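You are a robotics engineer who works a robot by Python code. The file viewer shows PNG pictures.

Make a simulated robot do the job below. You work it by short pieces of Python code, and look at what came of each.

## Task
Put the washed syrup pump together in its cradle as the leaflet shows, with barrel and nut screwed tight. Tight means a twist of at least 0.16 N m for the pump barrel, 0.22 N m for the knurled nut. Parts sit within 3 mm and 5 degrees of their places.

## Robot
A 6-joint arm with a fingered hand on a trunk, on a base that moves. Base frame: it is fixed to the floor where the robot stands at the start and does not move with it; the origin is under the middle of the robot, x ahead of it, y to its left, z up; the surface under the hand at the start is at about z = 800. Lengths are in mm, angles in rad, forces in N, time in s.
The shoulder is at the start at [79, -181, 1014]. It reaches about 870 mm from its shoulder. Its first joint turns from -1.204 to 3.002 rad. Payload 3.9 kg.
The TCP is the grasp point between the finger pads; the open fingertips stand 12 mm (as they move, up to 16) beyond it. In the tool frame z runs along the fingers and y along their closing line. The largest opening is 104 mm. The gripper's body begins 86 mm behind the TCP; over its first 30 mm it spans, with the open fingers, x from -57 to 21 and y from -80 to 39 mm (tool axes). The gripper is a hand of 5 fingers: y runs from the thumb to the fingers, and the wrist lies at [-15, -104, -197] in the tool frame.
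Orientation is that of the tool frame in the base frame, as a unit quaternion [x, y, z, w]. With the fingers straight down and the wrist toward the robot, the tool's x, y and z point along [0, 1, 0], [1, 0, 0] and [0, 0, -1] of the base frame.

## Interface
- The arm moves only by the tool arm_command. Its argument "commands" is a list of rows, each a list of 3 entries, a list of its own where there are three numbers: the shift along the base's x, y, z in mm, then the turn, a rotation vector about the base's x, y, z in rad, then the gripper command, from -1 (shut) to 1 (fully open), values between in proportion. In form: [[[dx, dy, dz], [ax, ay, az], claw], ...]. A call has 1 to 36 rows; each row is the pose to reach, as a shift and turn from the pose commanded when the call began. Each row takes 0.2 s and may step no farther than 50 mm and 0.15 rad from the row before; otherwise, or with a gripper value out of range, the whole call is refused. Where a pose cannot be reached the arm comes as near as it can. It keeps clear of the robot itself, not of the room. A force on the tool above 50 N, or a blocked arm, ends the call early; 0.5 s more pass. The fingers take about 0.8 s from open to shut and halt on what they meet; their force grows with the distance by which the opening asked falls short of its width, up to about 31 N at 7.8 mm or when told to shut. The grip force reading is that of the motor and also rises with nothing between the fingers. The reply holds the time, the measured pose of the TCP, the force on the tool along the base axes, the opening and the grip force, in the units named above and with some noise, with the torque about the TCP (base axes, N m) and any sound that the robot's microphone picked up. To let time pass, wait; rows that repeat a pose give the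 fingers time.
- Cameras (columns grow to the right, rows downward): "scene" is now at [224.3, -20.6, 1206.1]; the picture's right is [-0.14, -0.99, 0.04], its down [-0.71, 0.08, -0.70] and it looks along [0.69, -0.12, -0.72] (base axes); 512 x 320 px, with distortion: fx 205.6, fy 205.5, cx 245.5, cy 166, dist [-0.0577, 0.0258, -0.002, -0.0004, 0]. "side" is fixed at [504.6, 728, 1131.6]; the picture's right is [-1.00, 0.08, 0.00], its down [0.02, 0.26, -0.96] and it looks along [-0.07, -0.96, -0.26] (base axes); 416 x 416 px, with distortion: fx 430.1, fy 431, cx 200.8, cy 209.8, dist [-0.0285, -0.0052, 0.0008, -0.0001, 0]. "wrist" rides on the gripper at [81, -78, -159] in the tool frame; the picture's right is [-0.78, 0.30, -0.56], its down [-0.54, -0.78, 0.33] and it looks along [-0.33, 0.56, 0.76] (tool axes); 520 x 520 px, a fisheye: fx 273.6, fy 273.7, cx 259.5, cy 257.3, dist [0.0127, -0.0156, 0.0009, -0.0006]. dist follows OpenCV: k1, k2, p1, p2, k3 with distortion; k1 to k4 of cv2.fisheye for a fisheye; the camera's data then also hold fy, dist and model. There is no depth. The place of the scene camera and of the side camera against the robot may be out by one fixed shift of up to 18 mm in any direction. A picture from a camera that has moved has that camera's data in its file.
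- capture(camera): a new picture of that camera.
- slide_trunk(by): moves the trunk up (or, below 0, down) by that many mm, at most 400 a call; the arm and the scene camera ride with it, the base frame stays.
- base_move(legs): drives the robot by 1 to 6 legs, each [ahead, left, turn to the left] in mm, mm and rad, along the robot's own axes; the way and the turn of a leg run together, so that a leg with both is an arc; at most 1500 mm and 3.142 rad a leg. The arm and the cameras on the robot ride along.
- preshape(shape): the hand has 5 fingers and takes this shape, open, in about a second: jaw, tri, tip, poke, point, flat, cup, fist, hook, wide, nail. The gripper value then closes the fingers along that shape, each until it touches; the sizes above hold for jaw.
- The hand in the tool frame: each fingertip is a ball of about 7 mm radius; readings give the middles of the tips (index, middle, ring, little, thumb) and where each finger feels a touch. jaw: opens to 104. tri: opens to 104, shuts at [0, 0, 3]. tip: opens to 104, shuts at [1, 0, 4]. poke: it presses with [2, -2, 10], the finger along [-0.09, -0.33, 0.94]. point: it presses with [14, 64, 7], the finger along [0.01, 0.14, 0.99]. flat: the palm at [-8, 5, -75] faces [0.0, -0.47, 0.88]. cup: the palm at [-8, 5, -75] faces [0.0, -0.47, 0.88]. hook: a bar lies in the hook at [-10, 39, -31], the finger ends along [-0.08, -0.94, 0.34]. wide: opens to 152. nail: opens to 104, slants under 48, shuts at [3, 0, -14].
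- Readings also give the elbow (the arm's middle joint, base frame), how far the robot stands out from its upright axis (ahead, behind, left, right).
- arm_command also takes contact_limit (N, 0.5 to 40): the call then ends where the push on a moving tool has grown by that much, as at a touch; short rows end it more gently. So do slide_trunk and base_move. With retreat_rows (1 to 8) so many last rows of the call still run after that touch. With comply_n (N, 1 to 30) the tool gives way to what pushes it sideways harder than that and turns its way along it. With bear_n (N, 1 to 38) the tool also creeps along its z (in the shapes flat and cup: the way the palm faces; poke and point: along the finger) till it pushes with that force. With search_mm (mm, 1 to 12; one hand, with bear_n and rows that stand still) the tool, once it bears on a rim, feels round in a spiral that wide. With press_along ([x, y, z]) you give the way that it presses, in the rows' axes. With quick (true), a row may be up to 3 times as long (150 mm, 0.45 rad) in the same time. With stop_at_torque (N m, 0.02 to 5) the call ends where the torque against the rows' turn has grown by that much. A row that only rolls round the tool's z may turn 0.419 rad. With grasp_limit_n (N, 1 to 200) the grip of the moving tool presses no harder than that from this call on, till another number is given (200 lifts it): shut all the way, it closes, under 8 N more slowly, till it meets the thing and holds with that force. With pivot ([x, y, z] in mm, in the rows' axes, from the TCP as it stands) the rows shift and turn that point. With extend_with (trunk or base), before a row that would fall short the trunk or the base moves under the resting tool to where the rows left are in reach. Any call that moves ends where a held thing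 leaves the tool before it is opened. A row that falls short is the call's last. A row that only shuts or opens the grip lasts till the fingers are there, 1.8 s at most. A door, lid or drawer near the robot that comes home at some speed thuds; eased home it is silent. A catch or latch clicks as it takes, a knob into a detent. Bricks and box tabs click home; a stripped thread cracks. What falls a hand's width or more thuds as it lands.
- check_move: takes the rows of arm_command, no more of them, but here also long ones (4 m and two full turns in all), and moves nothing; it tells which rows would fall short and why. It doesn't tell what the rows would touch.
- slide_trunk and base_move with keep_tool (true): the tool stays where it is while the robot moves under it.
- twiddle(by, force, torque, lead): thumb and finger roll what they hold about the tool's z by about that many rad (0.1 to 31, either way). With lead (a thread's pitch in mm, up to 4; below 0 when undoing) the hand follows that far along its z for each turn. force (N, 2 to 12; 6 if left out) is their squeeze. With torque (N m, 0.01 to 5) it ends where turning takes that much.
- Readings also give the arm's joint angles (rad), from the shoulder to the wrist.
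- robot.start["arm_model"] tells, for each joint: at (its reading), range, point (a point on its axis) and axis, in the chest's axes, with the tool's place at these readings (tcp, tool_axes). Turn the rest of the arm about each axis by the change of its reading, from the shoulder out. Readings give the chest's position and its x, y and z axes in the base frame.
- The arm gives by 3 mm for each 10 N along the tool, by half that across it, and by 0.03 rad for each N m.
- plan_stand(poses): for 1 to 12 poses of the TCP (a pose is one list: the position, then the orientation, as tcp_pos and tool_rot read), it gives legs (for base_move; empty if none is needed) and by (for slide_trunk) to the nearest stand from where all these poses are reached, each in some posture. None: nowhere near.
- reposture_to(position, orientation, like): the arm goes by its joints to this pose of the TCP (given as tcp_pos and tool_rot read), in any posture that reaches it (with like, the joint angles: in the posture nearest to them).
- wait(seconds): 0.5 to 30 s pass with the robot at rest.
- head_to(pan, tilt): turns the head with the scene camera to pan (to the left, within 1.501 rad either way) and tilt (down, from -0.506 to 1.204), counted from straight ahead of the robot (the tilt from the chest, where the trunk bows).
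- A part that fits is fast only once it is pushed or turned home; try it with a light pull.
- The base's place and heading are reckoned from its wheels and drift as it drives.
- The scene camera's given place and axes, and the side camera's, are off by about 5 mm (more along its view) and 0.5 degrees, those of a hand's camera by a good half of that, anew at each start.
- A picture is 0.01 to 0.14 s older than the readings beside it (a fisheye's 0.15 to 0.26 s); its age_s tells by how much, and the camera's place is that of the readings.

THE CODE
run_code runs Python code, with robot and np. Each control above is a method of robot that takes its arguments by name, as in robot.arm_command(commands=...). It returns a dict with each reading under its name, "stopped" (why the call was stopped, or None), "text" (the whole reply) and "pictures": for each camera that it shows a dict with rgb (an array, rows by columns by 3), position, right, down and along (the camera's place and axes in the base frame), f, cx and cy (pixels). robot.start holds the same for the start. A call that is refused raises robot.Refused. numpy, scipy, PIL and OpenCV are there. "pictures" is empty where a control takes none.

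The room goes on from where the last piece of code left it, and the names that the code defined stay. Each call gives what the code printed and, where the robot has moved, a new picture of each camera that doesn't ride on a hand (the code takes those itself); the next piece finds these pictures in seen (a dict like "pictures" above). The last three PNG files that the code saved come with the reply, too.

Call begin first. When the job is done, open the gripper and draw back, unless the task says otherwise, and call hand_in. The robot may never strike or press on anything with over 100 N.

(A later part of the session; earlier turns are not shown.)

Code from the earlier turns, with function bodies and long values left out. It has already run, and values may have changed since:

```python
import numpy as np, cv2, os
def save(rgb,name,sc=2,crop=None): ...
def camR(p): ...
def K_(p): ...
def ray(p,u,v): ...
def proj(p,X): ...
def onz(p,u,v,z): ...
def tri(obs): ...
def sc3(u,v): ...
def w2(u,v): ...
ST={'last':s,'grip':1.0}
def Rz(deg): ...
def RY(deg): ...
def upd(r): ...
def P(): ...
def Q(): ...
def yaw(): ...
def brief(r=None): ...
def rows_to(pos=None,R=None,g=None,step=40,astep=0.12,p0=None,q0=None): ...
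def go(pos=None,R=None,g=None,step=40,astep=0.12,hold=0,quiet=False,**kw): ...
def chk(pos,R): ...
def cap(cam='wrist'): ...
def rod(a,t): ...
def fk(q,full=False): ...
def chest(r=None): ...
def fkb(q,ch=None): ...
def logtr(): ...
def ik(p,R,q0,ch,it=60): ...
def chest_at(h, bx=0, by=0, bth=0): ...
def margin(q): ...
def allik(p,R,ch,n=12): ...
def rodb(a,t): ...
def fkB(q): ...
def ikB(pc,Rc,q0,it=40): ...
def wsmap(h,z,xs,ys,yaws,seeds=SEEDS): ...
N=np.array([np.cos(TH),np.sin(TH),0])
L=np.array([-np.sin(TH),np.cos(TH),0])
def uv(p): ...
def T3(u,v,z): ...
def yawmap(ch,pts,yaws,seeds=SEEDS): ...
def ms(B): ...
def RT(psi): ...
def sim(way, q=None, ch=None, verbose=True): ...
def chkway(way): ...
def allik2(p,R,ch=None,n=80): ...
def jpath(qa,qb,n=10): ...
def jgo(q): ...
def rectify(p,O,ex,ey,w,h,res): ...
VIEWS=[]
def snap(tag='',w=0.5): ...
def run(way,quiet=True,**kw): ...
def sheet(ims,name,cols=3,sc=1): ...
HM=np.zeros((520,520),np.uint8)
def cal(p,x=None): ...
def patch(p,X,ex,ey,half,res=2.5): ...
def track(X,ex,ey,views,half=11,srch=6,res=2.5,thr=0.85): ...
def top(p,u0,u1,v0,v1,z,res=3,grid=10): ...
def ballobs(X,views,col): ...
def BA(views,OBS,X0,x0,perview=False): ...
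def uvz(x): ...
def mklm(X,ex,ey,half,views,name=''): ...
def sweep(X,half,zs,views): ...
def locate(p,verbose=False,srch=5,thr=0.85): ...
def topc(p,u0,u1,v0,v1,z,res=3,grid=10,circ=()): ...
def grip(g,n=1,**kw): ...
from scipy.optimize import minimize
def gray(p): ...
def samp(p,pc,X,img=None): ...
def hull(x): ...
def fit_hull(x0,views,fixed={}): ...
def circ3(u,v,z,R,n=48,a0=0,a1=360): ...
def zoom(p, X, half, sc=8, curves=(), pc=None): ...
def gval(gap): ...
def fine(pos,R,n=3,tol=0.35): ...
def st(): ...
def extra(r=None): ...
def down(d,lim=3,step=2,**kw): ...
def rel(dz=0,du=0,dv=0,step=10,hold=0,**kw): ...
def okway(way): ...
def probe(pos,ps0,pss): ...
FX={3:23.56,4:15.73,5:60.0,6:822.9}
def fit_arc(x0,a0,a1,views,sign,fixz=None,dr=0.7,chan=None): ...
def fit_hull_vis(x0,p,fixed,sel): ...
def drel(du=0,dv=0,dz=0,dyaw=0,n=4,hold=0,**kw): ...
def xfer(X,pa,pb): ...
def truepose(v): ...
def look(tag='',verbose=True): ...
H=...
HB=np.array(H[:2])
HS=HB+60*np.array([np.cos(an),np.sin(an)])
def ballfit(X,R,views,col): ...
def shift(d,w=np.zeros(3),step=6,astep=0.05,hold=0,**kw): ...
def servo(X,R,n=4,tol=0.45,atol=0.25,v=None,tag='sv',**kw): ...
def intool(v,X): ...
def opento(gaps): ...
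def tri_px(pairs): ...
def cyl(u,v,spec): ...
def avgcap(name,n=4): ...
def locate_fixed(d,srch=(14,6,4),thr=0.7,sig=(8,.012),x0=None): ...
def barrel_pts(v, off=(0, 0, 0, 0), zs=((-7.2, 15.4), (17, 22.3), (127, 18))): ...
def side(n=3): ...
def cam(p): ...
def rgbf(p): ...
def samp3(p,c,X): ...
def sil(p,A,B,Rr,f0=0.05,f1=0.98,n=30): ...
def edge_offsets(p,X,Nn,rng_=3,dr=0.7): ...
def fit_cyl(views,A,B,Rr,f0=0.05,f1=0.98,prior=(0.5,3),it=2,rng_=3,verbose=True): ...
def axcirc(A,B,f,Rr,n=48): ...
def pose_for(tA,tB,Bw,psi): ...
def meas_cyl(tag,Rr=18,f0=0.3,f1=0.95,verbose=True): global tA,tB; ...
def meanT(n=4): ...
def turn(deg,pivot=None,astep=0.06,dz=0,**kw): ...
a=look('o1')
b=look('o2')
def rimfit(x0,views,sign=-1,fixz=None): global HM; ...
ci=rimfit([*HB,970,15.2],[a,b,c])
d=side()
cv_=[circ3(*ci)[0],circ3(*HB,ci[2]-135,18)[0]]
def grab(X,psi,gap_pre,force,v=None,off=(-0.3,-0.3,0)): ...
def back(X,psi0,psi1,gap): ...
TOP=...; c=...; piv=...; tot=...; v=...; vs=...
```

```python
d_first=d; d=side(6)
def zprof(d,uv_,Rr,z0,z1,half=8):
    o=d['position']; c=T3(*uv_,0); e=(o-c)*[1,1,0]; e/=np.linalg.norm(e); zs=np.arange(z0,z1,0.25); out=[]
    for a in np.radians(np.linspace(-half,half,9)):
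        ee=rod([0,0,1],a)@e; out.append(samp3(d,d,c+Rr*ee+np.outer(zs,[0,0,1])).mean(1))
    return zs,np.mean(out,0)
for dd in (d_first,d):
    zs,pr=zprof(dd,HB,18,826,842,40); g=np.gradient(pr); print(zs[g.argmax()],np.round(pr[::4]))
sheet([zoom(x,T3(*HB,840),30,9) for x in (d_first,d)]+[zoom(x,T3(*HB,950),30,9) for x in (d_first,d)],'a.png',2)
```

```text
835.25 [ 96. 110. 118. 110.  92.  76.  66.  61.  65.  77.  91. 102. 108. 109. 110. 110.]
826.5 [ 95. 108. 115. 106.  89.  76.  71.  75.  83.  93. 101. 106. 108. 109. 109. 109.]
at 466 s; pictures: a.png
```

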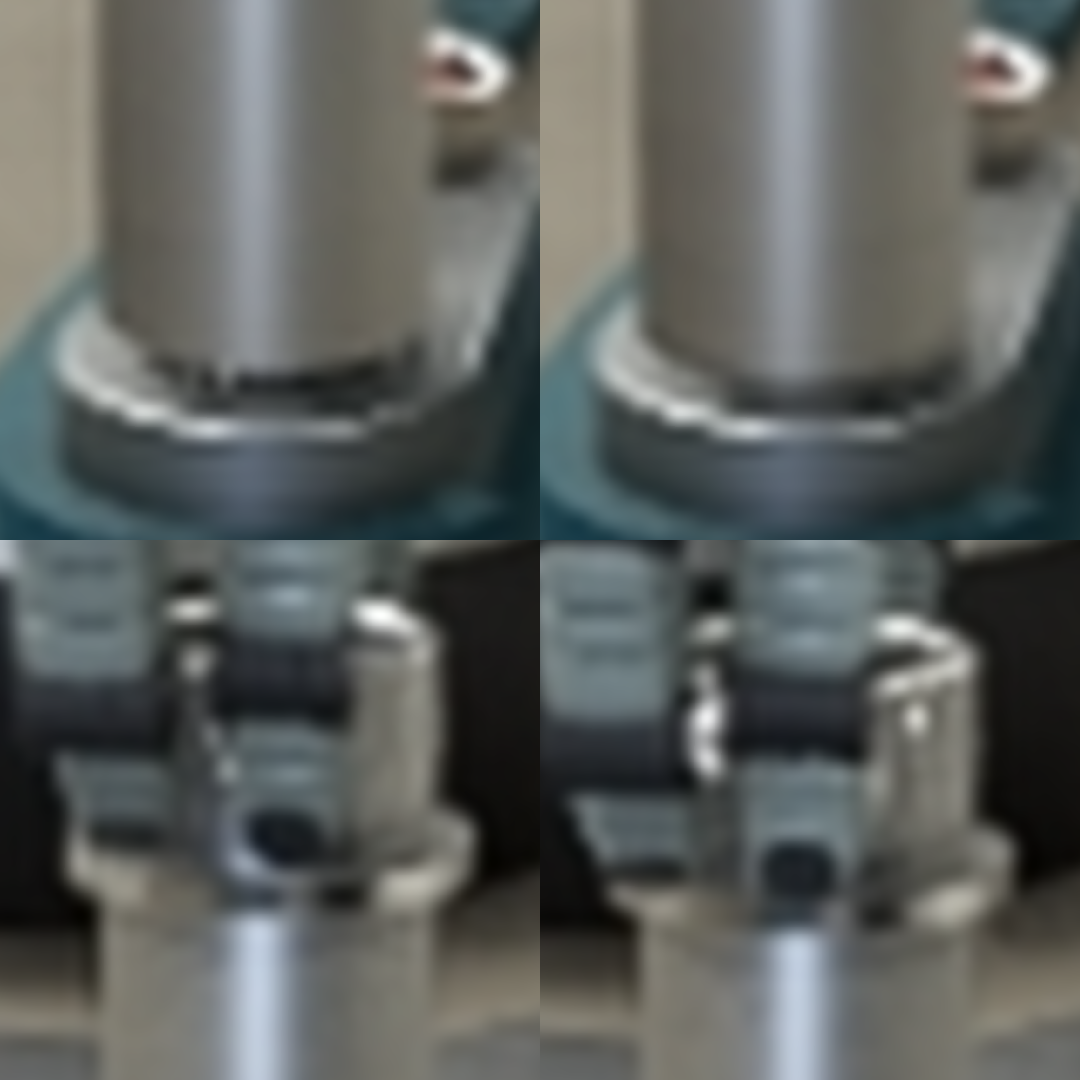

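```python
TOP[2]=967.7
for k in range(8):
    v=grab(T3(*TOP[:2],TOP[2]-7),92,42,16,v=c)
    piv=np.r_[(T3(*TOP[:2],0)-v['T'])[:2],0]
    r=turn(-100,pivot=piv,bear_n=2,stop_at_torque=0.13,astep=0.05); T_,F_=meanT(3); print('T',T_,'F',F_)
    if 'sound' in r['text']: extra(r)
    if r['stopped'] or T_[2]>0.1: extra(r); break
    tot+=100; TOP[2]-=0.4
    vs=back(T3(*TOP[:2],TOP[2]-7.5),40,92,54); c=vs[-1]; TOP=rimfit(TOP,vs,fixz=TOP[2]); print(tot,TOP)
```

```text
servo 2 n 13 err [ 0.49 -0.1   0.08] rot [0.14 0.1  0.09] F [-0.3 -0.2 -0.2]
uvz [415.2 185.2 959.8] psi 92.1 tilt [-0.1  0.1] F [ 0.2 -0.   0.1] T [-0.01 -0.01  0.02] gap 28.6 gf 16.1 stop None
uvz [416.6 185.2 959.4] psi -7.9 tilt [-0.1  0.2] F [ 2.2 -2.5  0.8] T [ 0.   -0.01  0.04] gap 27.2 gf 16.0 stop None
T [-0.02   0.007  0.043] F [ 0.843 -1.771  1.213]
645 [415.734 184.761 967.3    15.376]
servo 2 n 13 err [-0.5   0.66 -0.23] rot [-0.03 -0.04 -0.32] F [-0.1  0.  -0.3]
uvz [415.5 185.7 960.1] psi 91.6 tilt [ 0.  -0.1] F [ 0.6 -0.8  0.1] T [-0.02  0.02 -0.01] gap 28.8 gf 16.3 stop None
uvz [416.5 184.2 960.5] psi -7.9 tilt [-0.1  0.2] F [ 1.  -1.9  1.6] T [-0.02  0.03  0.03] gap 27.6 gf 16.2 stop None
T [-0.007 -0.02   0.02 ] F [ 0.738 -1.744  1.48 ]
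745 [415.368 184.667 966.9    15.572]
servo 1 n 13 err [ 0.08 -0.31  0.2 ] rot [-0.08  0.    0.05] F [-0.4 -0.3 -0.2]
uvz [415.1 185.  960.4] psi 92.0 tilt [-0.1 -0.1] F [ 0.2 -0.1  0.1] T [ 0.01 -0.03 -0.03] gap 29.9 gf 13.8 stop None
uvz [414.1 185.8 959.6] psi -8.0 tilt [-0.   0.2] F [ 1.3 -1.8  1.5] T [ 0.   -0.03  0.02] gap 29.1 gf 16.2 stop None
T [-0.017 -0.023  0.037] F [ 0.963 -1.274  1.42 ]
845 [415.513 184.464 966.5    15.551]
servo 1 n 13 err [-0.03 -0.26  0.25] rot [-0.14  0.19  0.09] F [-0.1  0.2 -0.4]
uvz [415.2 184.7 959.9] psi 92.0 tilt [-0.2 -0.2] F [-0.4 -0.4 -0.3] T [0.02 0.01 0.  ] gap 29.1 gf 16.0 stop None
uvz [415.6 184.7 959.1] psi -8.2 tilt [0.  0.4] F [1.  3.8 3.2] T [ 0.   -0.03  0.01] gap 29.1 gf 16.4 stop None
T [ 0.005 -0.005  0.023] F [1.17  4.061 2.84 ]
945 [416.4   184.18  966.1    15.473]
servo 1 n 13 err [-0.27 -0.25 -0.35] rot [-0.23 -0.24  0.06] F [-0.1 -0.6 -0. ]
uvz [416.5 184.7 958.2] psi 92.0 tilt [ 0.3 -0.2] F [ 0.6 -0.7  0.2] T [0.03 0.02 0.04] gap 28.7 gf 15.6 stop None
uvz [416.2 184.8 956.7] psi -7.8 tilt [-0.2  0.1] F [ 0.9 -1.8  3.3] T [ 0.   -0.04  0.04] gap 29.0 gf 16.4 stop None
T [ 0.003 -0.02   0.04 ] F [ 0.75  -0.897  3.49 ]
1045 [416.098 184.425 965.7    15.476]
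servo 2 n 13 err [-0.43  0.12  0.46] rot [-0.16  0.34  0.26] F [-0.3  0.1 -0.4]
uvz [415.7 184.1 960. ] psi 92.2 tilt [-0.3 -0.2] F [0.  0.4 0.4] T [-0.03 -0.02 -0.02] gap 30.5 gf 11.3 stop None
uvz [416.8 186.3 958.6] psi 68.9 tilt [0. 0.] F [0.2 0.3 1.3] T [-0.03  0.01  0.14] gap 28.9 gf 16.2 stop stopped in row 9: the torque grew by the amount asked; the commanded pose is now the measured one
T [ 0.006 -0.026  0.133] F [ 0.4   -0.337  1.353]
fingertips: [[9.1, 19.9, 3.6], [-8.6, 20.5, 4.0], [-25.2, -3.5, -66.5], [-37.7, -5.2, -70.4], [-0.9, -23.2, 3.1]]
touch: [[6.2, 15.7, 4.2], [-7.4, 18.0, 4.0], -, -, [-0.8, -18.1, 3.8]]
joints allow a turn about the tool's z of: [1.745, -0.524]
stopped in row 9: the torque grew by the amount asked; the commanded pose is now the measured one
at 588 s; pictures: scene, side
```

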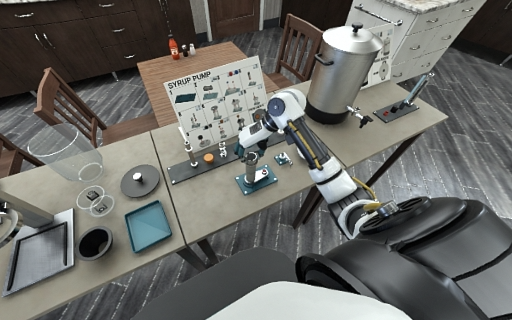

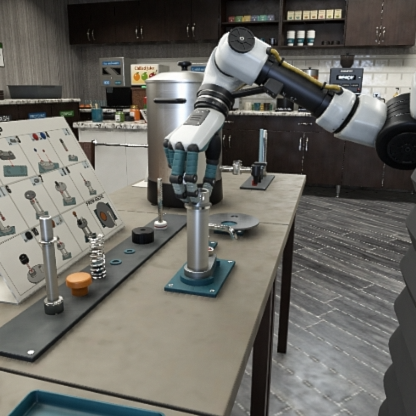

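```python
grip(-1,2,grasp_limit_n=22)
piv=np.r_[(T3(*TOP[:2],0)-P())[:2],0]*0
for k in range(14):
    r=turn(-2,astep=0.02); T_,F_=meanT(5); print('   T',T_,'F',F_)
    if 'sound' in r['text']: extra(r); break
    if T_[2]>0.225: break
extra()
```

```text
uvz [417.  186.1 958.5] psi 67.3 tilt [-0.1  0.1] F [-0.3 -1.5  1. ] T [-0.    0.03  0.2 ] gap 27.3 gf 22.4 stop None
   T [ 0.001 -0.008  0.174] F [ 0.441 -1.509  1.006]
uvz [417.  186.2 958.5] psi 65.3 tilt [0.  0.1] F [-0.3 -1.   0.4] T [-0.01 -0.01  0.2 ] gap 27.3 gf 22.0 stop None
   T [-0.017  0.019  0.168] F [ 0.066 -0.951  0.994]
uvz [416.5 186.5 958.6] psi 63.2 tilt [0.  0.1] F [ 1.2 -0.4  1. ] T [-0.04  0.04  0.16] gap 26.5 gf 21.9 stop None
   T [-0.006  0.017  0.196] F [-0.022 -0.49   0.864]
uvz [416.5 186.6 958.7] psi 61.1 tilt [-0.1  0.1] F [-1.1 -1.  -0.6] T [-0.01 -0.    0.23] gap 26.5 gf 21.8 stop None
   T [0.002 0.013 0.248] F [ 0.463 -1.069 -0.104]
mean force: [-0.25, -1.61, -0.06]
fingertips: [[7.9, 20.4, 3.9], [-10.4, 20.8, 4.3], [-25.2, -3.5, -66.5], [-37.7, -5.2, -70.4], [-0.7, -22.3, 3.1]]
touch: [[6.0, 15.7, 4.0], [-8.5, 17.2, 3.8], -, -, [0.1, -17.6, 3.0]]
at 602 s; pictures: scene, side
```

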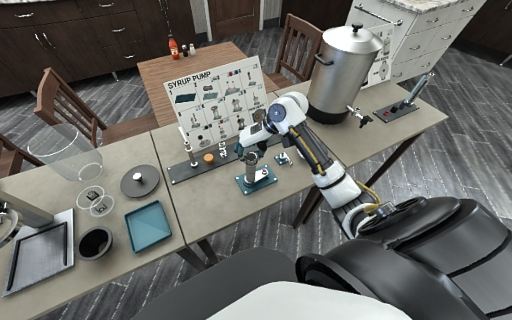

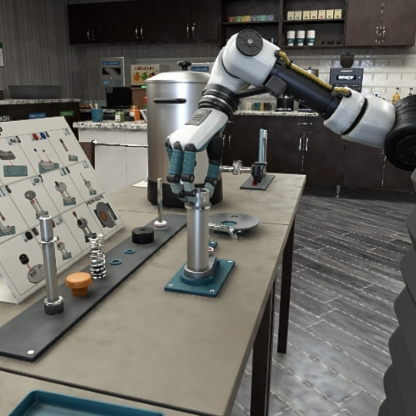

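```python
print(meanT(10))
grip(gval(56),2); print('open',meanT(8))
rel(dz=45,step=10)
a=look('e1'); run([(T3(420,130,1005),RT(10))]); b=look('e2'); run([(T3(430,100,960),RT(-20))]); c=look('e3'); run([(T3(440,110,950),RT(60))]) if False else None
d=side(6); zs,pr=zprof(d,HB,18,826,842,40); print(np.round(pr[::4]))
TOP=rimfit([416,184.5,965.3,15.45],[a,b,c]); print(TOP)
sheet([zoom(x,T3(415,150,840),60,6,[hull(H)[0],circ3(*HS,843,10)[0]]) for x in (a,b,c,d)],'a.png',2)
```

```text
(array([-0.009,  0.01 ,  0.234]), array([ 0.47 , -1.168, -0.062]))
open (array([-0.004, -0.001, -0.006]), array([ 0.036, -0.259, -0.062]))
uvz [ 416.4  184.4 1003.9] psi 60.9 tilt [-0.1  0.1] F [ 0.2  0.2 -0.4] T [ 0.   -0.04 -0.01] gap 55.7 gf 0.0 stop None
e1 n 11 true uvz [ 415.95  185.31 1003.09] psi 60.93 tilt [-0.06  0.23] read [ 416.5  184.3 1003.9] F [-0.3  0.1 -0. ]
e2 n 46 true uvz [ 418.94  130.69 1004.65] psi 9.95 tilt [-0.01  0.11] read [ 420.5  131.7 1004.6] F [ 0.   0.2 -0.1]
e3 n 47 true uvz [428.48  99.72 960.28] psi -20.08 tilt [-0.39  0.06] read [428.6 100.1 959.3] F [-0.2  0.4 -0.4]
[ 94. 110. 124. 120. 103.  90.  82.  81.  85.  92.  98. 103. 106. 107. 108. 108.]
[416.361 184.123 964.684  15.785]
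at 620 s; pictures: scene, side, a.png
```

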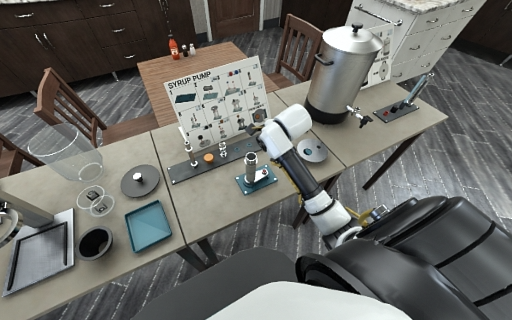

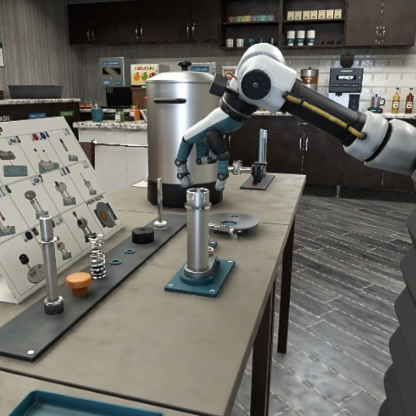

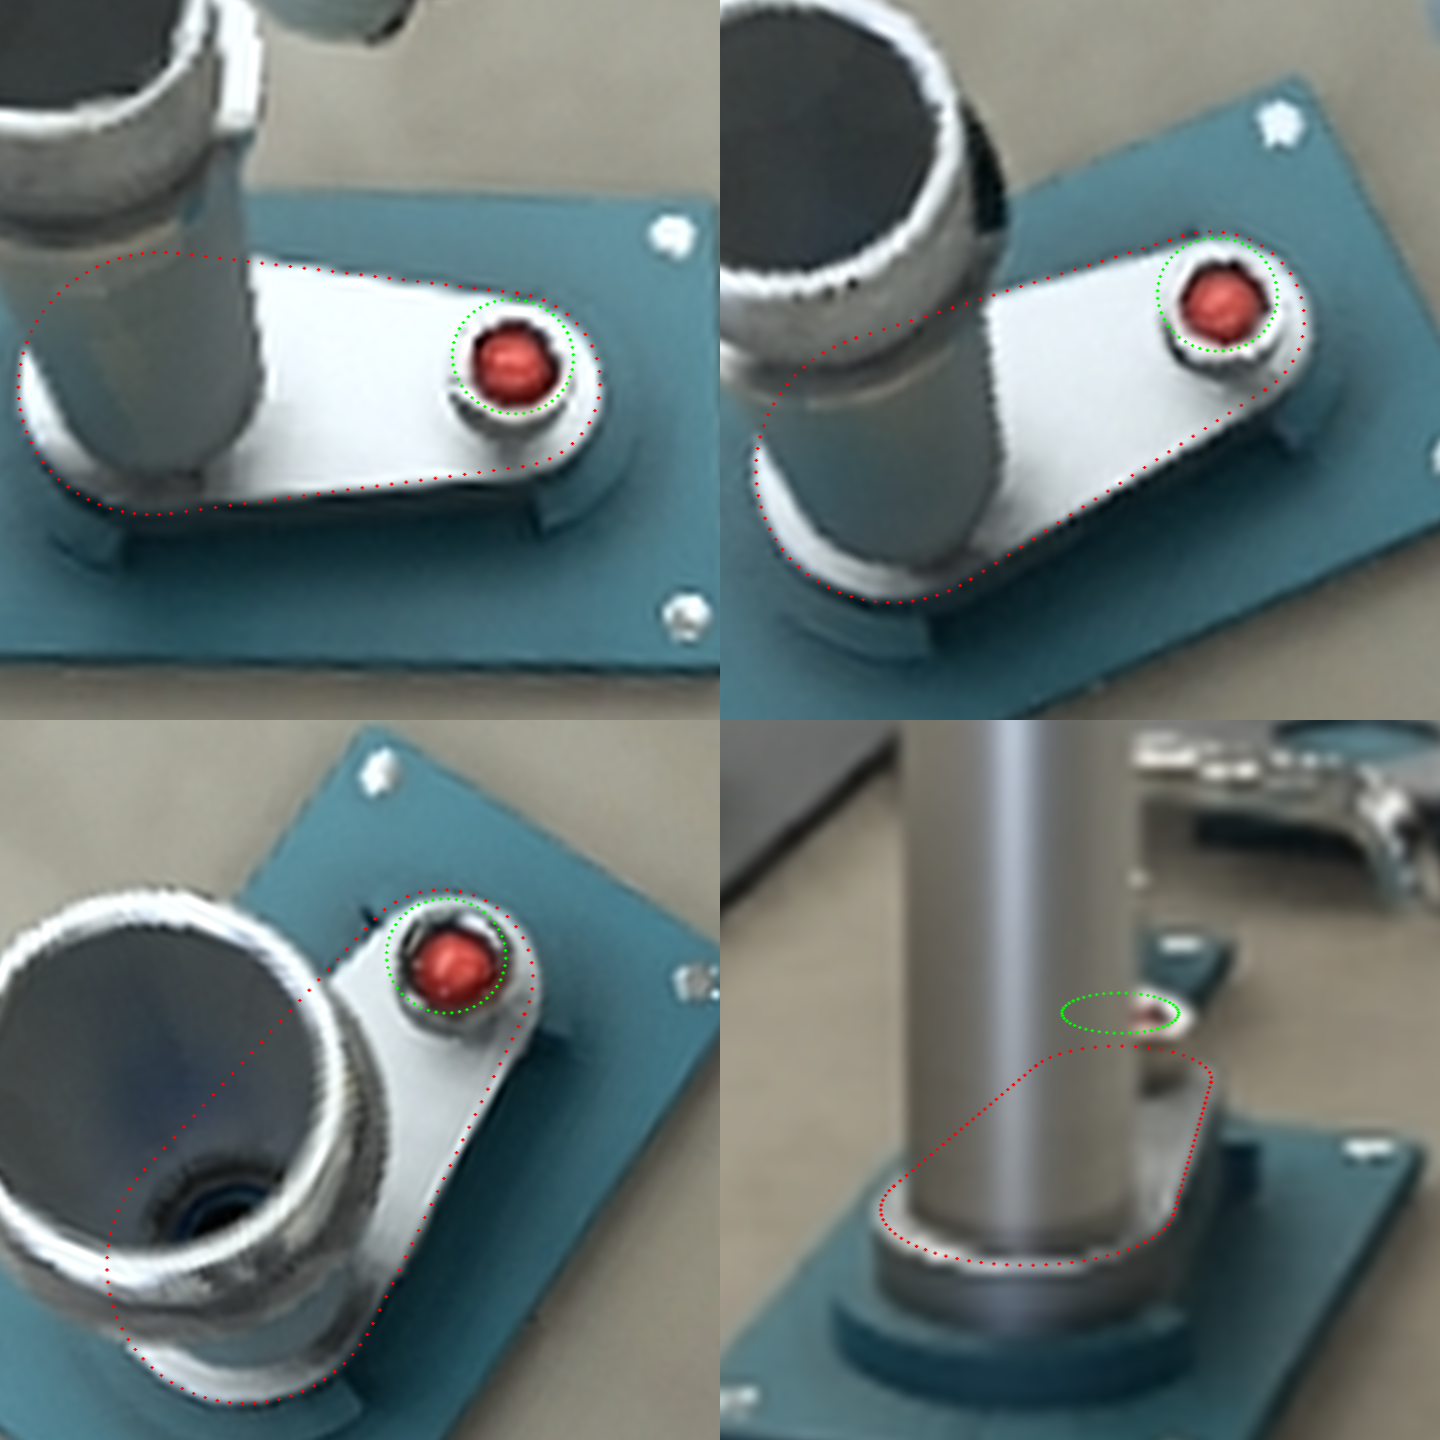

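```python
def fit_hull_multi(x0,views,fixed,sel):
    cs=[cam(p) for p in views]; idx=np.where(sel(hull(np.array(x0))[0]))[0]
    def f(x):
        x=x.copy()
        for k,v in fixed.items(): x[k]=v
        X,n=hull(x); X=X[idx];n=n[idx]; return -sum(np.sum(np.clip(samp(p,c,X-0.5*n)-samp(p,c,X+0.5*n),-20,70)) for p,c in zip(views,cs))
    o=minimize(f,np.array(x0,float),method='Powell',options=dict(xtol=0.02,direc=np.eye(7)*0.3)); x=o.x
    for k,v in fixed.items(): x[k]=v
    return x
fx=dict(FX); fx[6]=831.0
H=fit_hull_multi([416.2,184.2,-93.3,23.56,15.73,60,831],[a,b,c],fx,lambda X:(X@L<160)|(X@N<405)); print(H)
HB=np.array(H[:2]); an=np.radians(H[2]); HS=HB+60*np.array([np.cos(an),np.sin(an)]); print(HB,HS)
k=0.9
print(tri_px([(VIEWS[6],(952-936)/k,(567-468)/k),(VIEWS[7],(1575-1404)/k,(541-468)/k),(VIEWS[11],(1549-1404)/k,(1053-936)/k),(VIEWS[10],(1200-936)/k,(1095-936)/k)]))
tx=tri_px([(VIEWS[6],(952-936)/k,(567-468)/k),(VIEWS[7],(1575-1404)/k,(541-468)/k),(VIEWS[11],(1549-1404)/k,(1053-936)/k),(VIEWS[10],(1200-936)/k,(1095-936)/k)])[0]
sheet([zoom(x,T3(tx[0],tx[1],885),(35,95),5.5) for x in (VIEWS[6],VIEWS[7],VIEWS[11],VIEWS[13],d)],'a.png',5)
```

```text
[415.777 184.639 -93.293  23.56   15.73   60.    831.   ]
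[415.777 184.639] [412.331 124.738]
(array([592.627, 350.21 , 953.973]), [0.5, 0.8, 1.4, 1.4])
at 620 s; pictures: a.png
```

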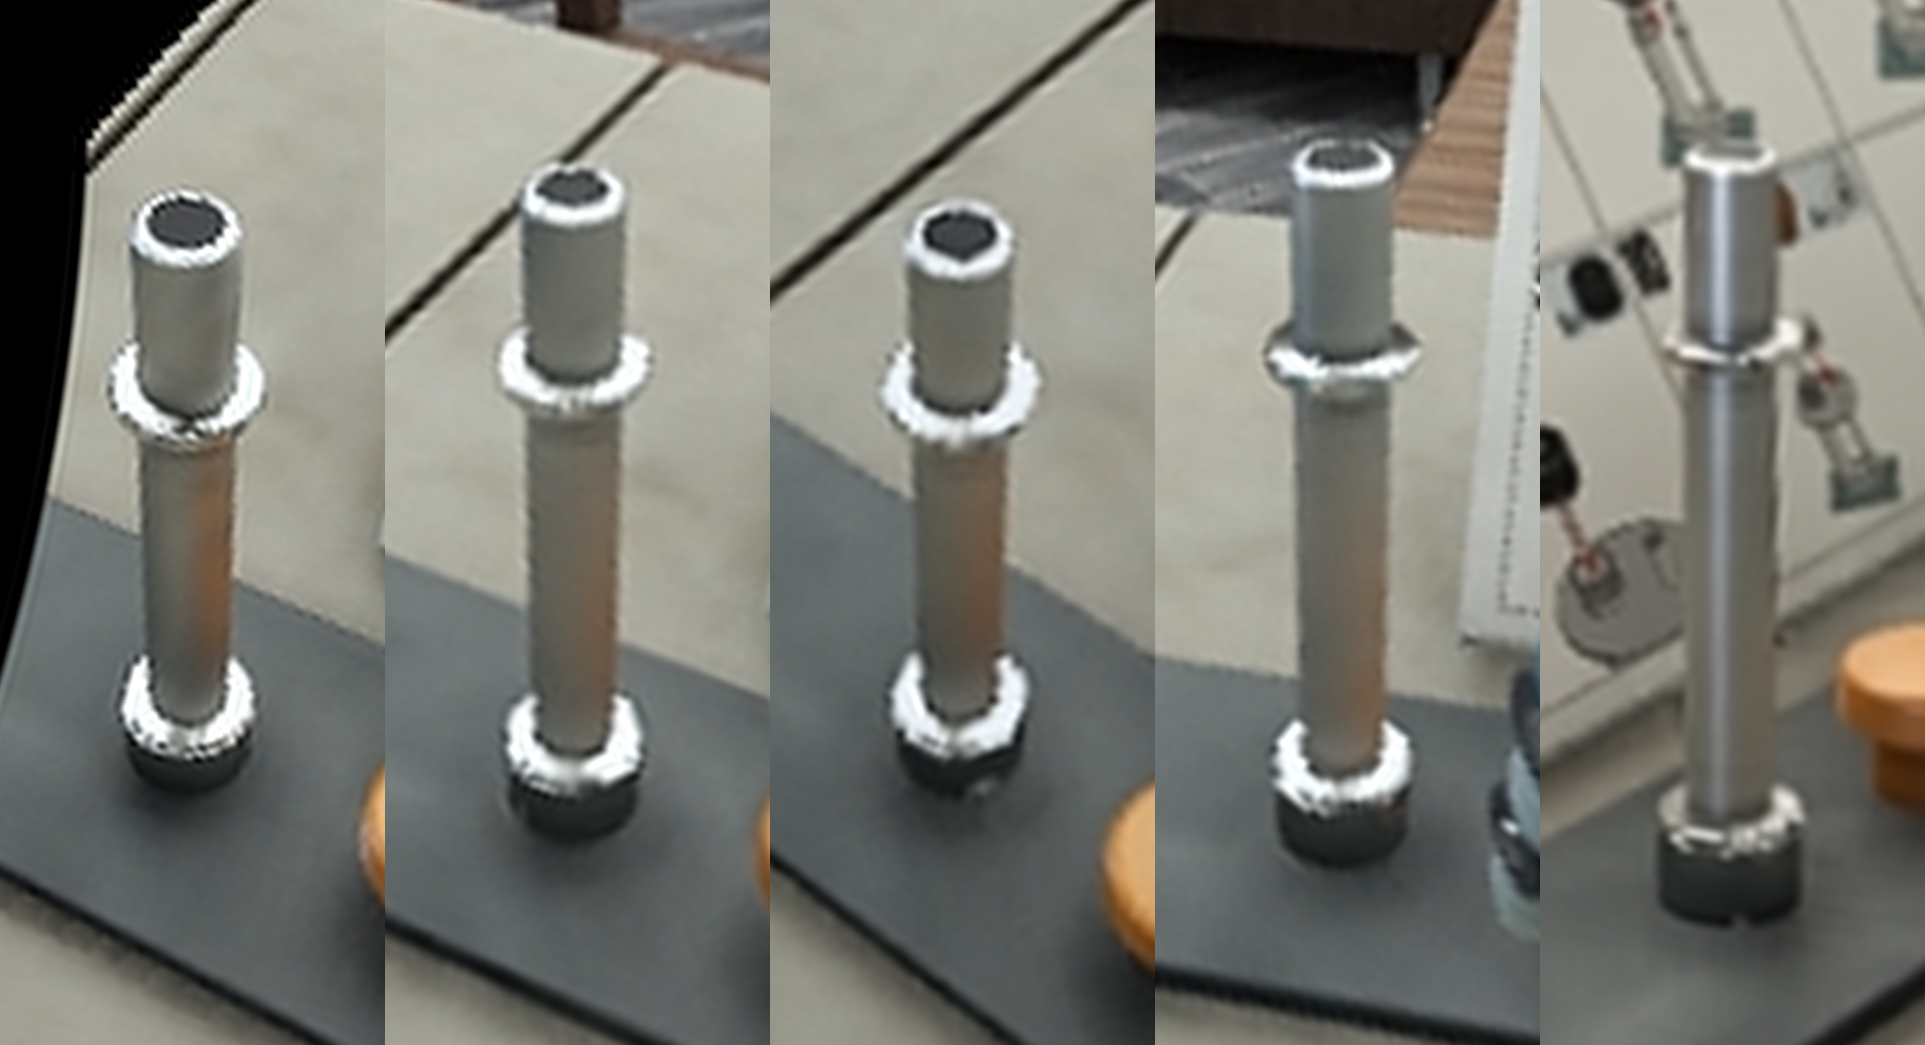

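```python
vs=[VIEWS[i] for i in (6,7,8,10,11,12,13)]
A2,B2=fit_cyl(vs+[d],T3(592.6,350.2,954),T3(592.6,350.2,810),8.3,0.03,0.82,prior=(2,2))
ci=rimfit([*uvz(A2),6],vs); print(ci)
TU=uvz(A2)
cv_=cyl(TU[0],TU[1],[(954,8.3),(920,13),(828,13.5),(810,13.5)])
sheet([zoom(x,T3(TU[0],TU[1],885),(35,95),5.5,cv_) for x in (VIEWS[6],VIEWS[7],VIEWS[11],VIEWS[13],d)],'a.png',5)
for ps in (0,15,30,45,60,75):
    print(ps,okway([(T3(430,100,1020),RT(0)),(T3(520,250,1020),RT(max(ps,20))),(T3(*TU[:2],1000),RT(ps)),(T3(*TU[:2],940),RT(ps))]))
```

```text
top [592.54 350.91 954.  ] bot [592.71 351.29 810.  ] dR [ 0.    0.04 -0.03 -0.05 -0.05 -0.02  0.04  0.01] n [57 57 55 58 57 56 56 45] med 0.17
[593.369 351.448 954.304   5.468]
0 would fall short: row 3, 4 (row 3: the arm would meet the robot's body; short by 39.0 mm and 0.105 rad; no clear posture reaches the last pose from here; it does with the base 0.0 mm ahead and 100.0 to the left; it does with the tool turned by [0.087, 0.244, 0.0] rad about the base axes; with extend_with the robot looks for a place from which the rows are in reach)
15 every row is in reach
30 every row is in reach
45 every row is in reach
60 every row is in reach
75 every row is in reach
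at 620 s; pictures: scene, side, a.png
```

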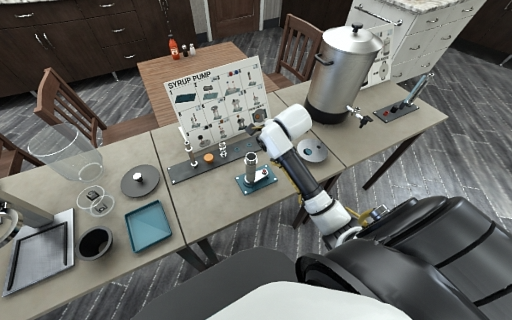

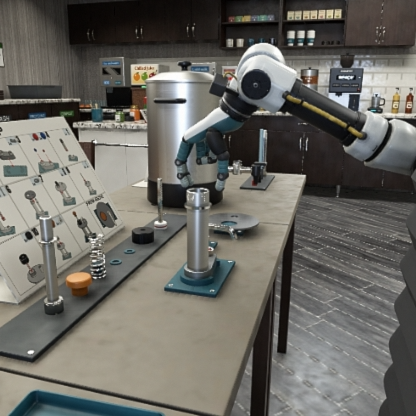

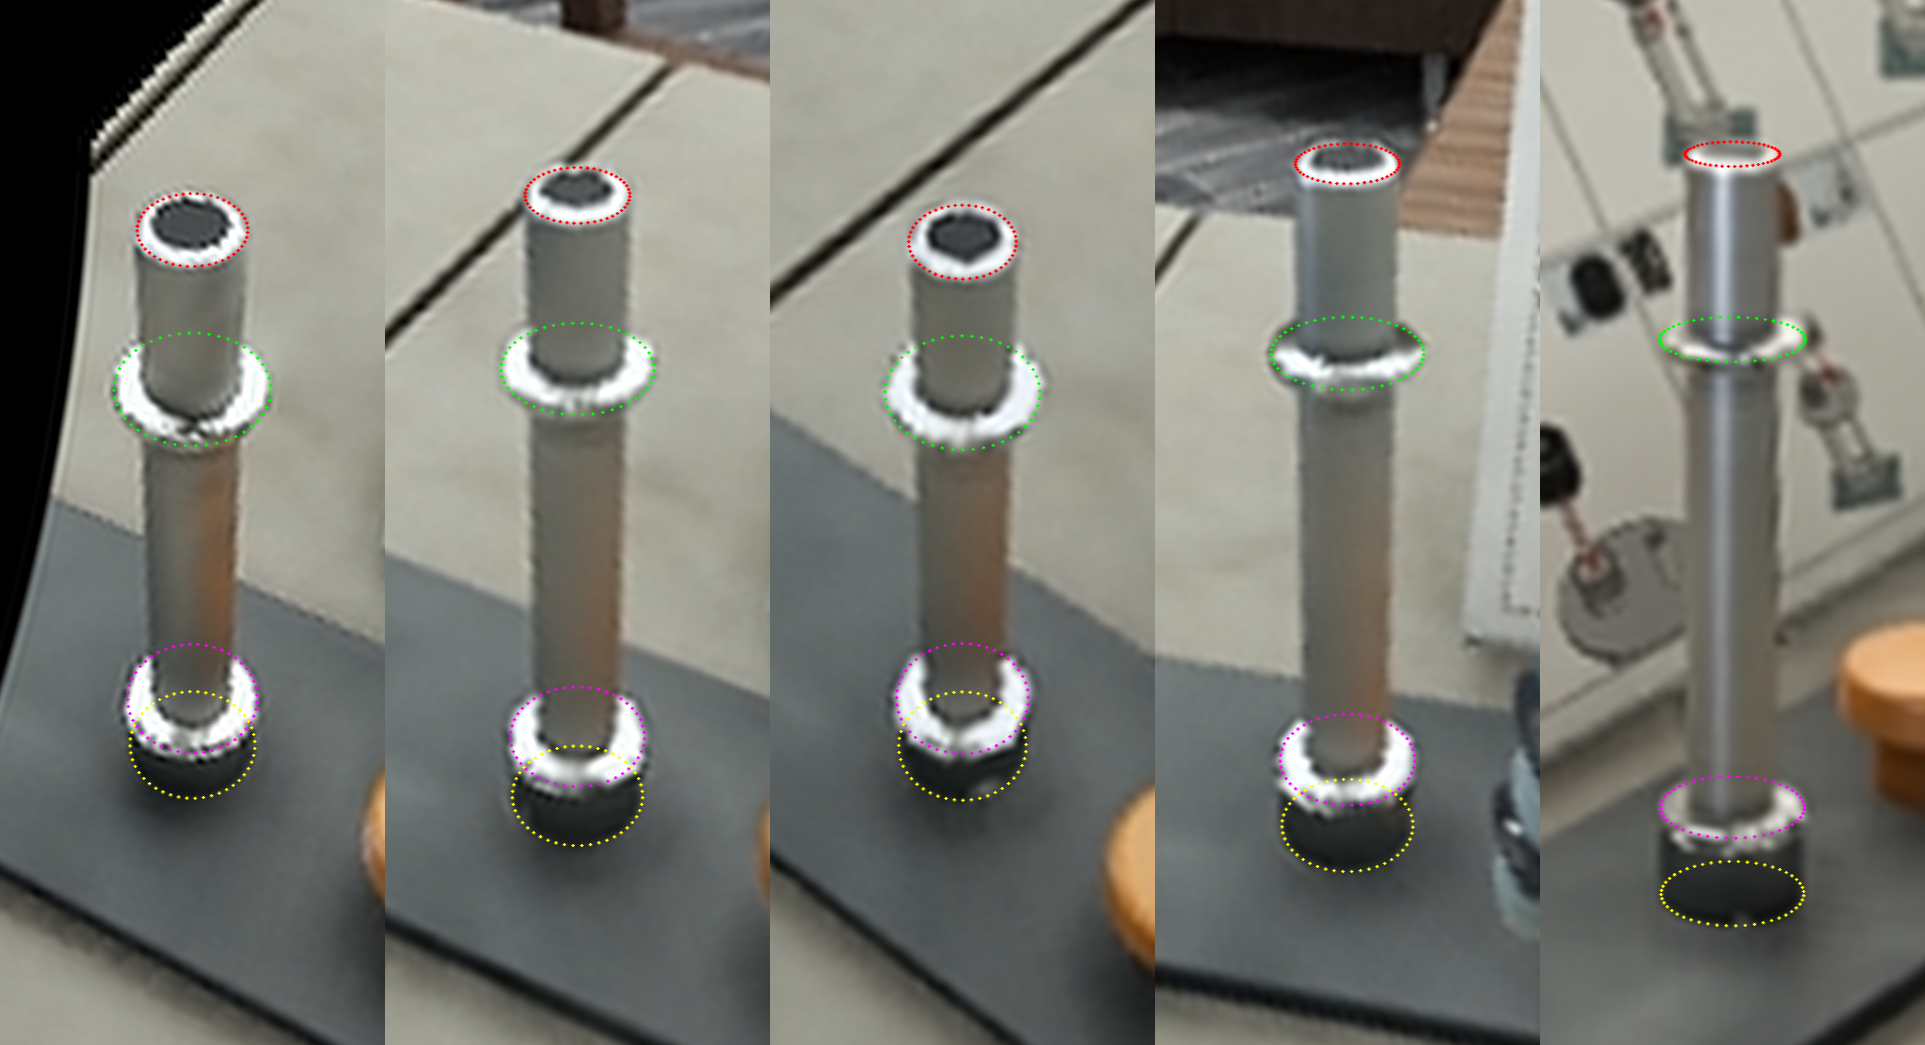

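```python
TU=np.array([592.6,351.05]); grip(gval(42))
R=RT(30)
run([(T3(430,100,1020),RT(0)),(T3(520,250,1020),RT(25)),(T3(*TU,1000),R)],step=25)
G=T3(*TU,937)+R.apply([0,0.5,0])
v=servo(G+[0,0,35],R,n=2,contact_limit=3)
v=servo(G,R,v=v,n=4,contact_limit=3); print(ST['last']['fingertips'])
sheet([zoom(v,T3(*TU,930),45,8,cyl(*TU,[(954,8.3),(920,13)])),zoom(side(),T3(*TU,930),45,8)],'a.png',2)
```

```text
servo 1 n 12 err [ 0.03 -0.11  0.03] rot [0.14 0.16 0.3 ] F [ 0.1 -0.1  0.1]
servo 3 n 7 err [ 0.39 -0.39  0.1 ] rot [0.12 0.03 0.24] F [0.2 0.2 0. ]
[[8.1, 28.0, 3.4], [-8.6, 27.9, 3.8], [-25.6, -6.4, -53.9], [-35.7, -7.4, -61.7], [-0.6, -29.0, 3.2]]
at 636 s; pictures: scene, side, a.png
```

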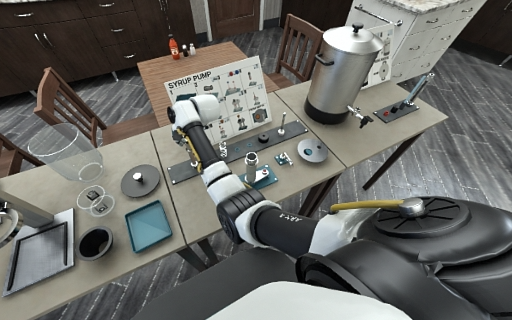

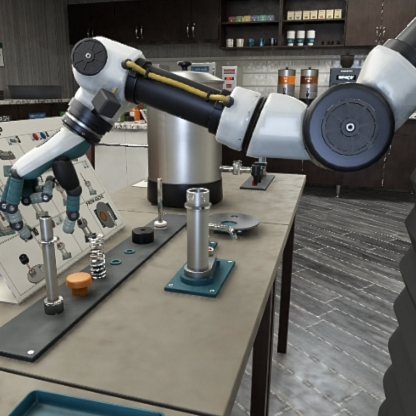

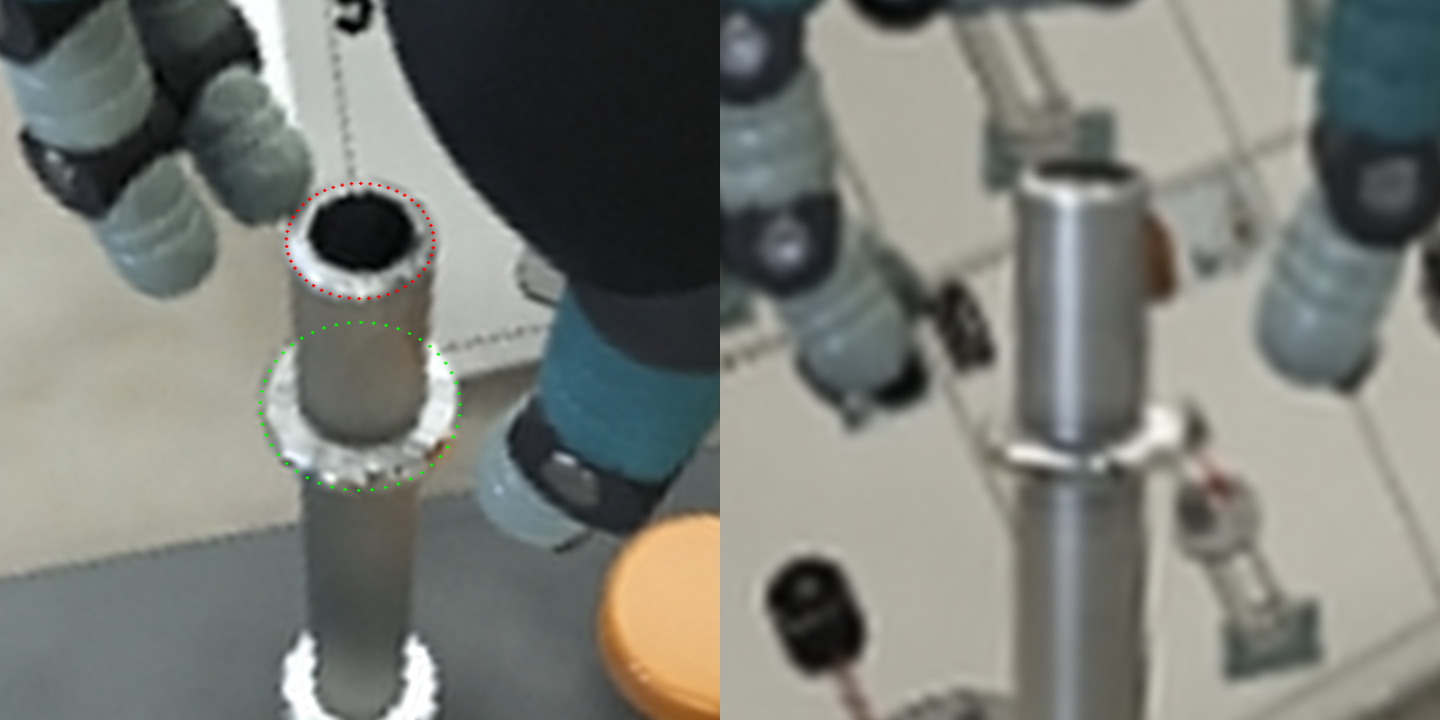

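```python
G=T3(*TU,937)-R.apply([0,1.0,0])
v=servo(G,R,v=v,n=2,contact_limit=3)
grip(gval(24),1); grip(-1,3,grasp_limit_n=6); st(); extra()
grip(-1,2,grasp_limit_n=14); st(); extra()
a=look('tu_g'); d=side()
A2,B2=fit_cyl([a,d],T3(*TU,954),T3(*TU,810),8.3,0.3,0.82,prior=(1.5,1))
tA,tB=intool(a,A2),intool(a,B2); print(tA,tB)
r=rel(dz=25,step=4,contact_limit=8); extra()
v,d,A2,B2=meas_cyl('tu_l',8.3,0.3,0.82)
cv_=[axcirc(A2,B2,0,8.3),axcirc(A2,B2,1,13.5),axcirc(A2,B2,126/144,13.5)]
sheet([zoom(v,T3(*TU,900),(45,100),5,cv_),zoom(d,T3(*TU,900),(45,100),5,cv_)],'a.png',2)
```

```text
servo 1 n 8 err [ 0.41 -0.37  0.83] rot [-0.42 -0.02  0.28] F [ 0.  0. -0.]
uvz [590.5 349.4 936.9] psi 30.2 tilt [-0.  -0.4] F [ 0.  -0.2  0. ] T [0.01 0.01 0.01] gap 10.4 gf 5.1 stop None
mean force: [-0.03, -0.22, 0.01]
fingertips: [[9.5, 13.4, 3.9], [-7.7, 12.0, 4.3], [-25.4, -5.9, -63.7], [-35.7, -6.8, -68.1], [-0.3, -12.2, 3.3]]
touch: [[4.4, 9.1, 3.9], [-4.9, 8.4, 3.6], -, -, [0.4, -7.0, 3.1]]
joints allow a turn about the tool's z of: [0.175, -1.047]
uvz [590.7 349.4 936.9] psi 30.2 tilt [-0.  -0.4] F [-0.   0.3  0.2] T [-0.    0.01  0.  ] gap 8.5 gf 14.3 stop None
mean force: [0.07, 0.28, 0.2]
fingertips: [[8.9, 11.9, 4.0], [-9.1, 11.0, 2.9], [-24.6, -3.0, -64.8], [-36.5, -5.9, -70.7], [-0.2, -11.3, 2.8]]
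touch: [[6.1, 8.9, 3.6], [-5.2, 8.1, 4.9], -, -, [1.3, -5.8, 2.5]]
joints allow a turn about the tool's z of: [0.175, -1.047]
tu_g n 8 true uvz [592.17 350.   937.54] psi 30.25 tilt [ 0.05 -0.44] read [590.7 349.4 937. ] F [ 0.1 -0.2  0.5]
top [592.95 352.25 954.  ] bot [591.43 351.64 810.  ] dR [-0.04  0.06] n [59 46] med 0.09
[  1.425   1.762 -16.471] [  2.686   0.587 127.528]
uvz [592.3 350.4 962.5] psi 30.2 tilt [-0.  -0.4] F [ 0.5  0.4 -1.2] T [ 0.01  0.   -0.02] gap 8.1 gf 14.4 stop None
fingertips: [[8.9, 11.9, 4.0], [-7.7, 10.4, 3.8], [-24.6, -3.0, -64.8], [-36.5, -5.9, -70.7], [-0.2, -11.3, 2.8]]
touch: [[6.5, 9.4, 4.3], [-5.7, 8.2, 4.1], -, -, [0.7, -5.7, 2.2]]
joints allow a turn about the tool's z of: [0.175, -1.047]
tu_l n 11 top [593.31 352.68 978.77] bot [589.56 353.2  834.77] in tool [  1.4   1.7 -16.5] [  4.7  -0.8 127.5] F [ 0.1  0.1 -1. ]
at 645 s; pictures: scene, side, a.png
```

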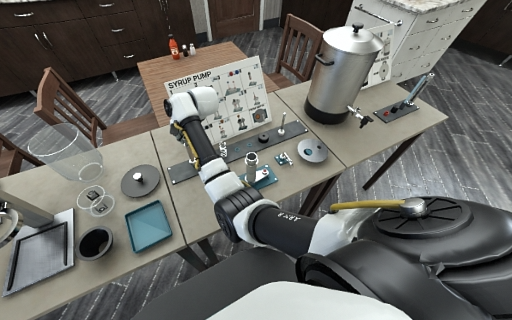

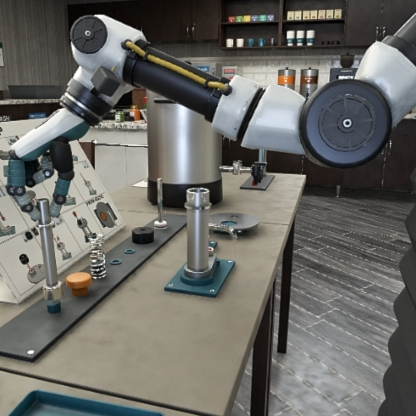

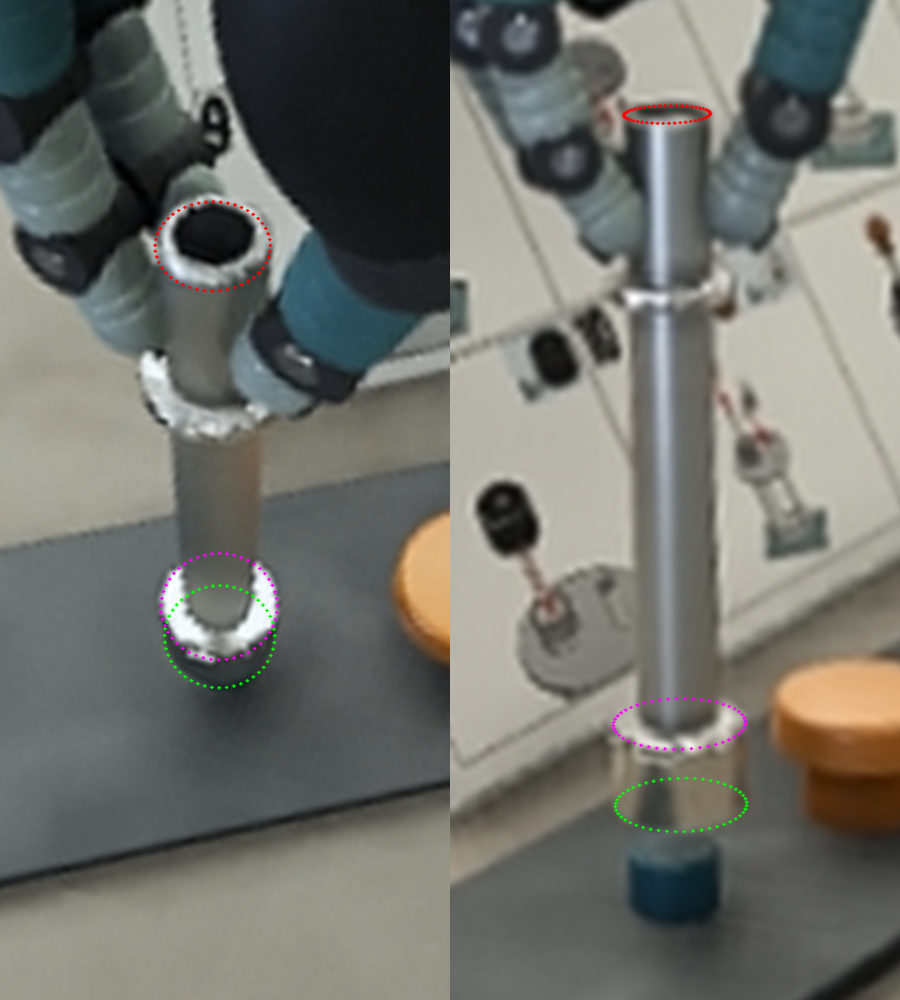

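```python
way=[(T3(592,350,1000),RT(30)),(T3(510,320,1000),RT(35)),(T3(505,110,1000),RT(20)),(T3(455,100,995),RT(20))]
print(okway(way+[(T3(*HS,995),RT(20)),(T3(*HS,955),RT(20))]))
run(way,step=18)
v,d,A2,B2=meas_cyl('tu_c',8.3,0.3,0.82); tA=intool(v,A2)
v,d,A2,B2=meas_cyl('tu_c',8.3,0.3,0.82)
cv_=[axcirc(A2,B2,0,8.3),axcirc(A2,B2,1,13.5),axcirc(A2,B2,126/144,13.5)]
M=(A2+B2)/2
sheet([zoom(v,M,(45,100),5,cv_),zoom(d,M,(45,100),5,cv_)],'a.png',2)
```

```text
every row is in reach
tu_c n 40 top [ 455.58  101.9  1012.2 ] bot [451.34 101.   868.21] in tool [  1.3   1.8 -16.5] [  2.2  -2.2 127.5] F [-0.1  0.  -1.3]
tu_c n 41 top [ 455.7   102.15 1012.28] bot [450.42 101.73 868.28] in tool [  1.2   1.8 -16.5] [  3.   -3.1 127.5] F [-0.1 -0.3 -0.8]
at 652 s; pictures: scene, side, a.png
```

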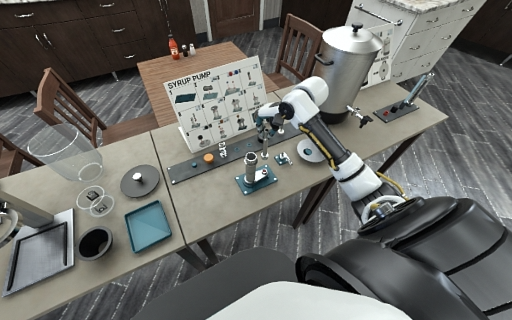

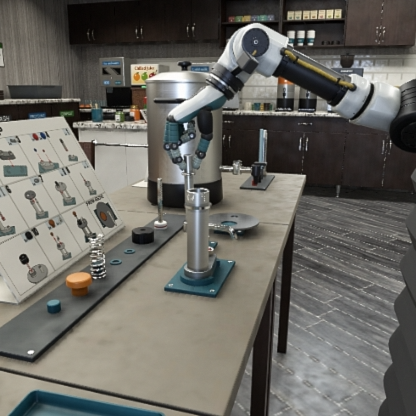

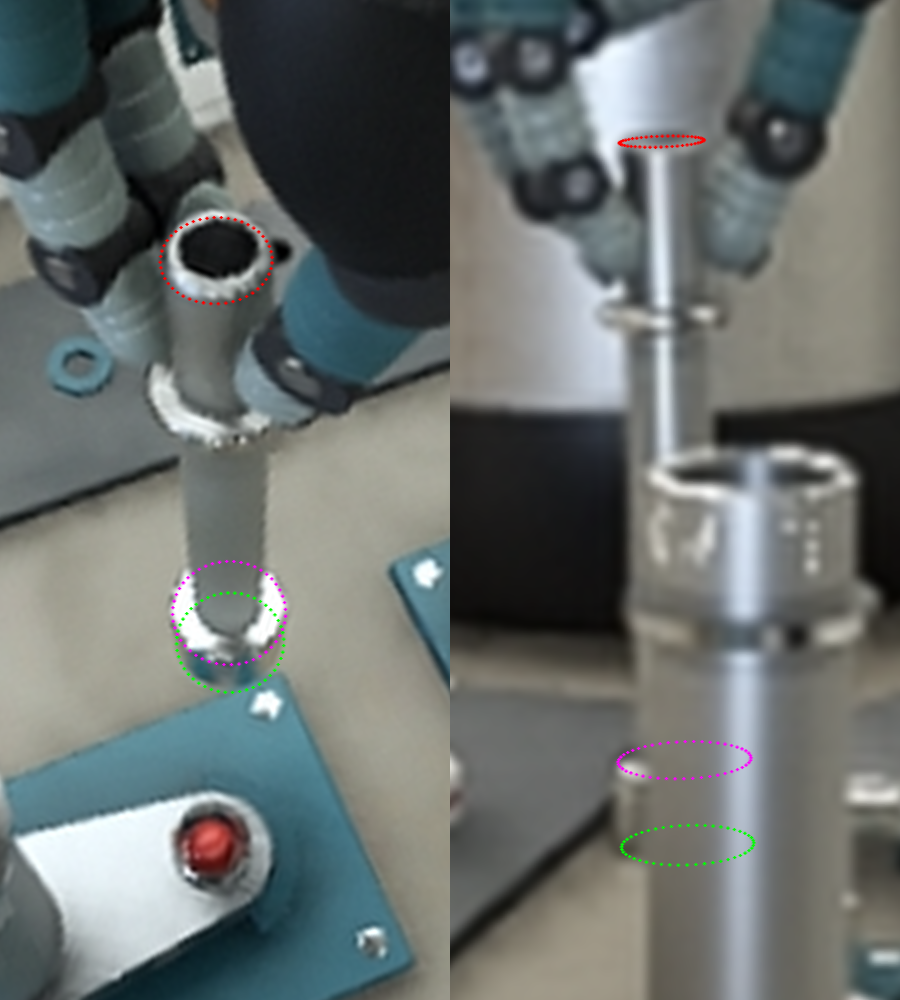

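```python
run([(T3(390,112,990),RT(20))],step=12)
tB=np.array([2.5,-1.5,127.5])
v,d,A2,B2=meas_cyl('tu_c',8.3,0.3,0.82); tA=intool(v,A2)
v,d,A2,B2=meas_cyl('tu_c',8.3,0.3,0.82)
print(fit_cyl([v,d],A2,B2,13.5,0.9,0.99,prior=(0.1,2)))
cv_=[axcirc(A2,B2,0,8.3),axcirc(A2,B2,1,13.5),axcirc(A2,B2,126/144,13.5)]
M=(A2+B2)/2
sheet([zoom(v,M,(45,100),5,cv_),zoom(d,M,(45,100),5,cv_)],'a.png',2)
```

```text
tu_c n 42 top [ 389.46  112.48 1007.39] bot [386.91 115.94 863.42] in tool [ -0.6   1.8 -16.5] [  3.7   0.8 127.5] F [-0.1 -0.3 -1. ]
tu_c n 42 top [ 389.63  112.22 1007.56] bot [387.1  115.71 863.59] in tool [ -0.7   1.8 -16.5] [  3.7   0.8 127.5] F [-0.3  0.1 -0.5]
top [ 389.62  112.21 1007.56] bot [387.12 116.87 863.59] dR [-0.27  0.04] n [38 44] med 0.21
(array([ 404.855,  -22.166, 1007.562]), array([404.024, -16.938, 863.593]))
at 655 s; pictures: scene, side, a.png
```

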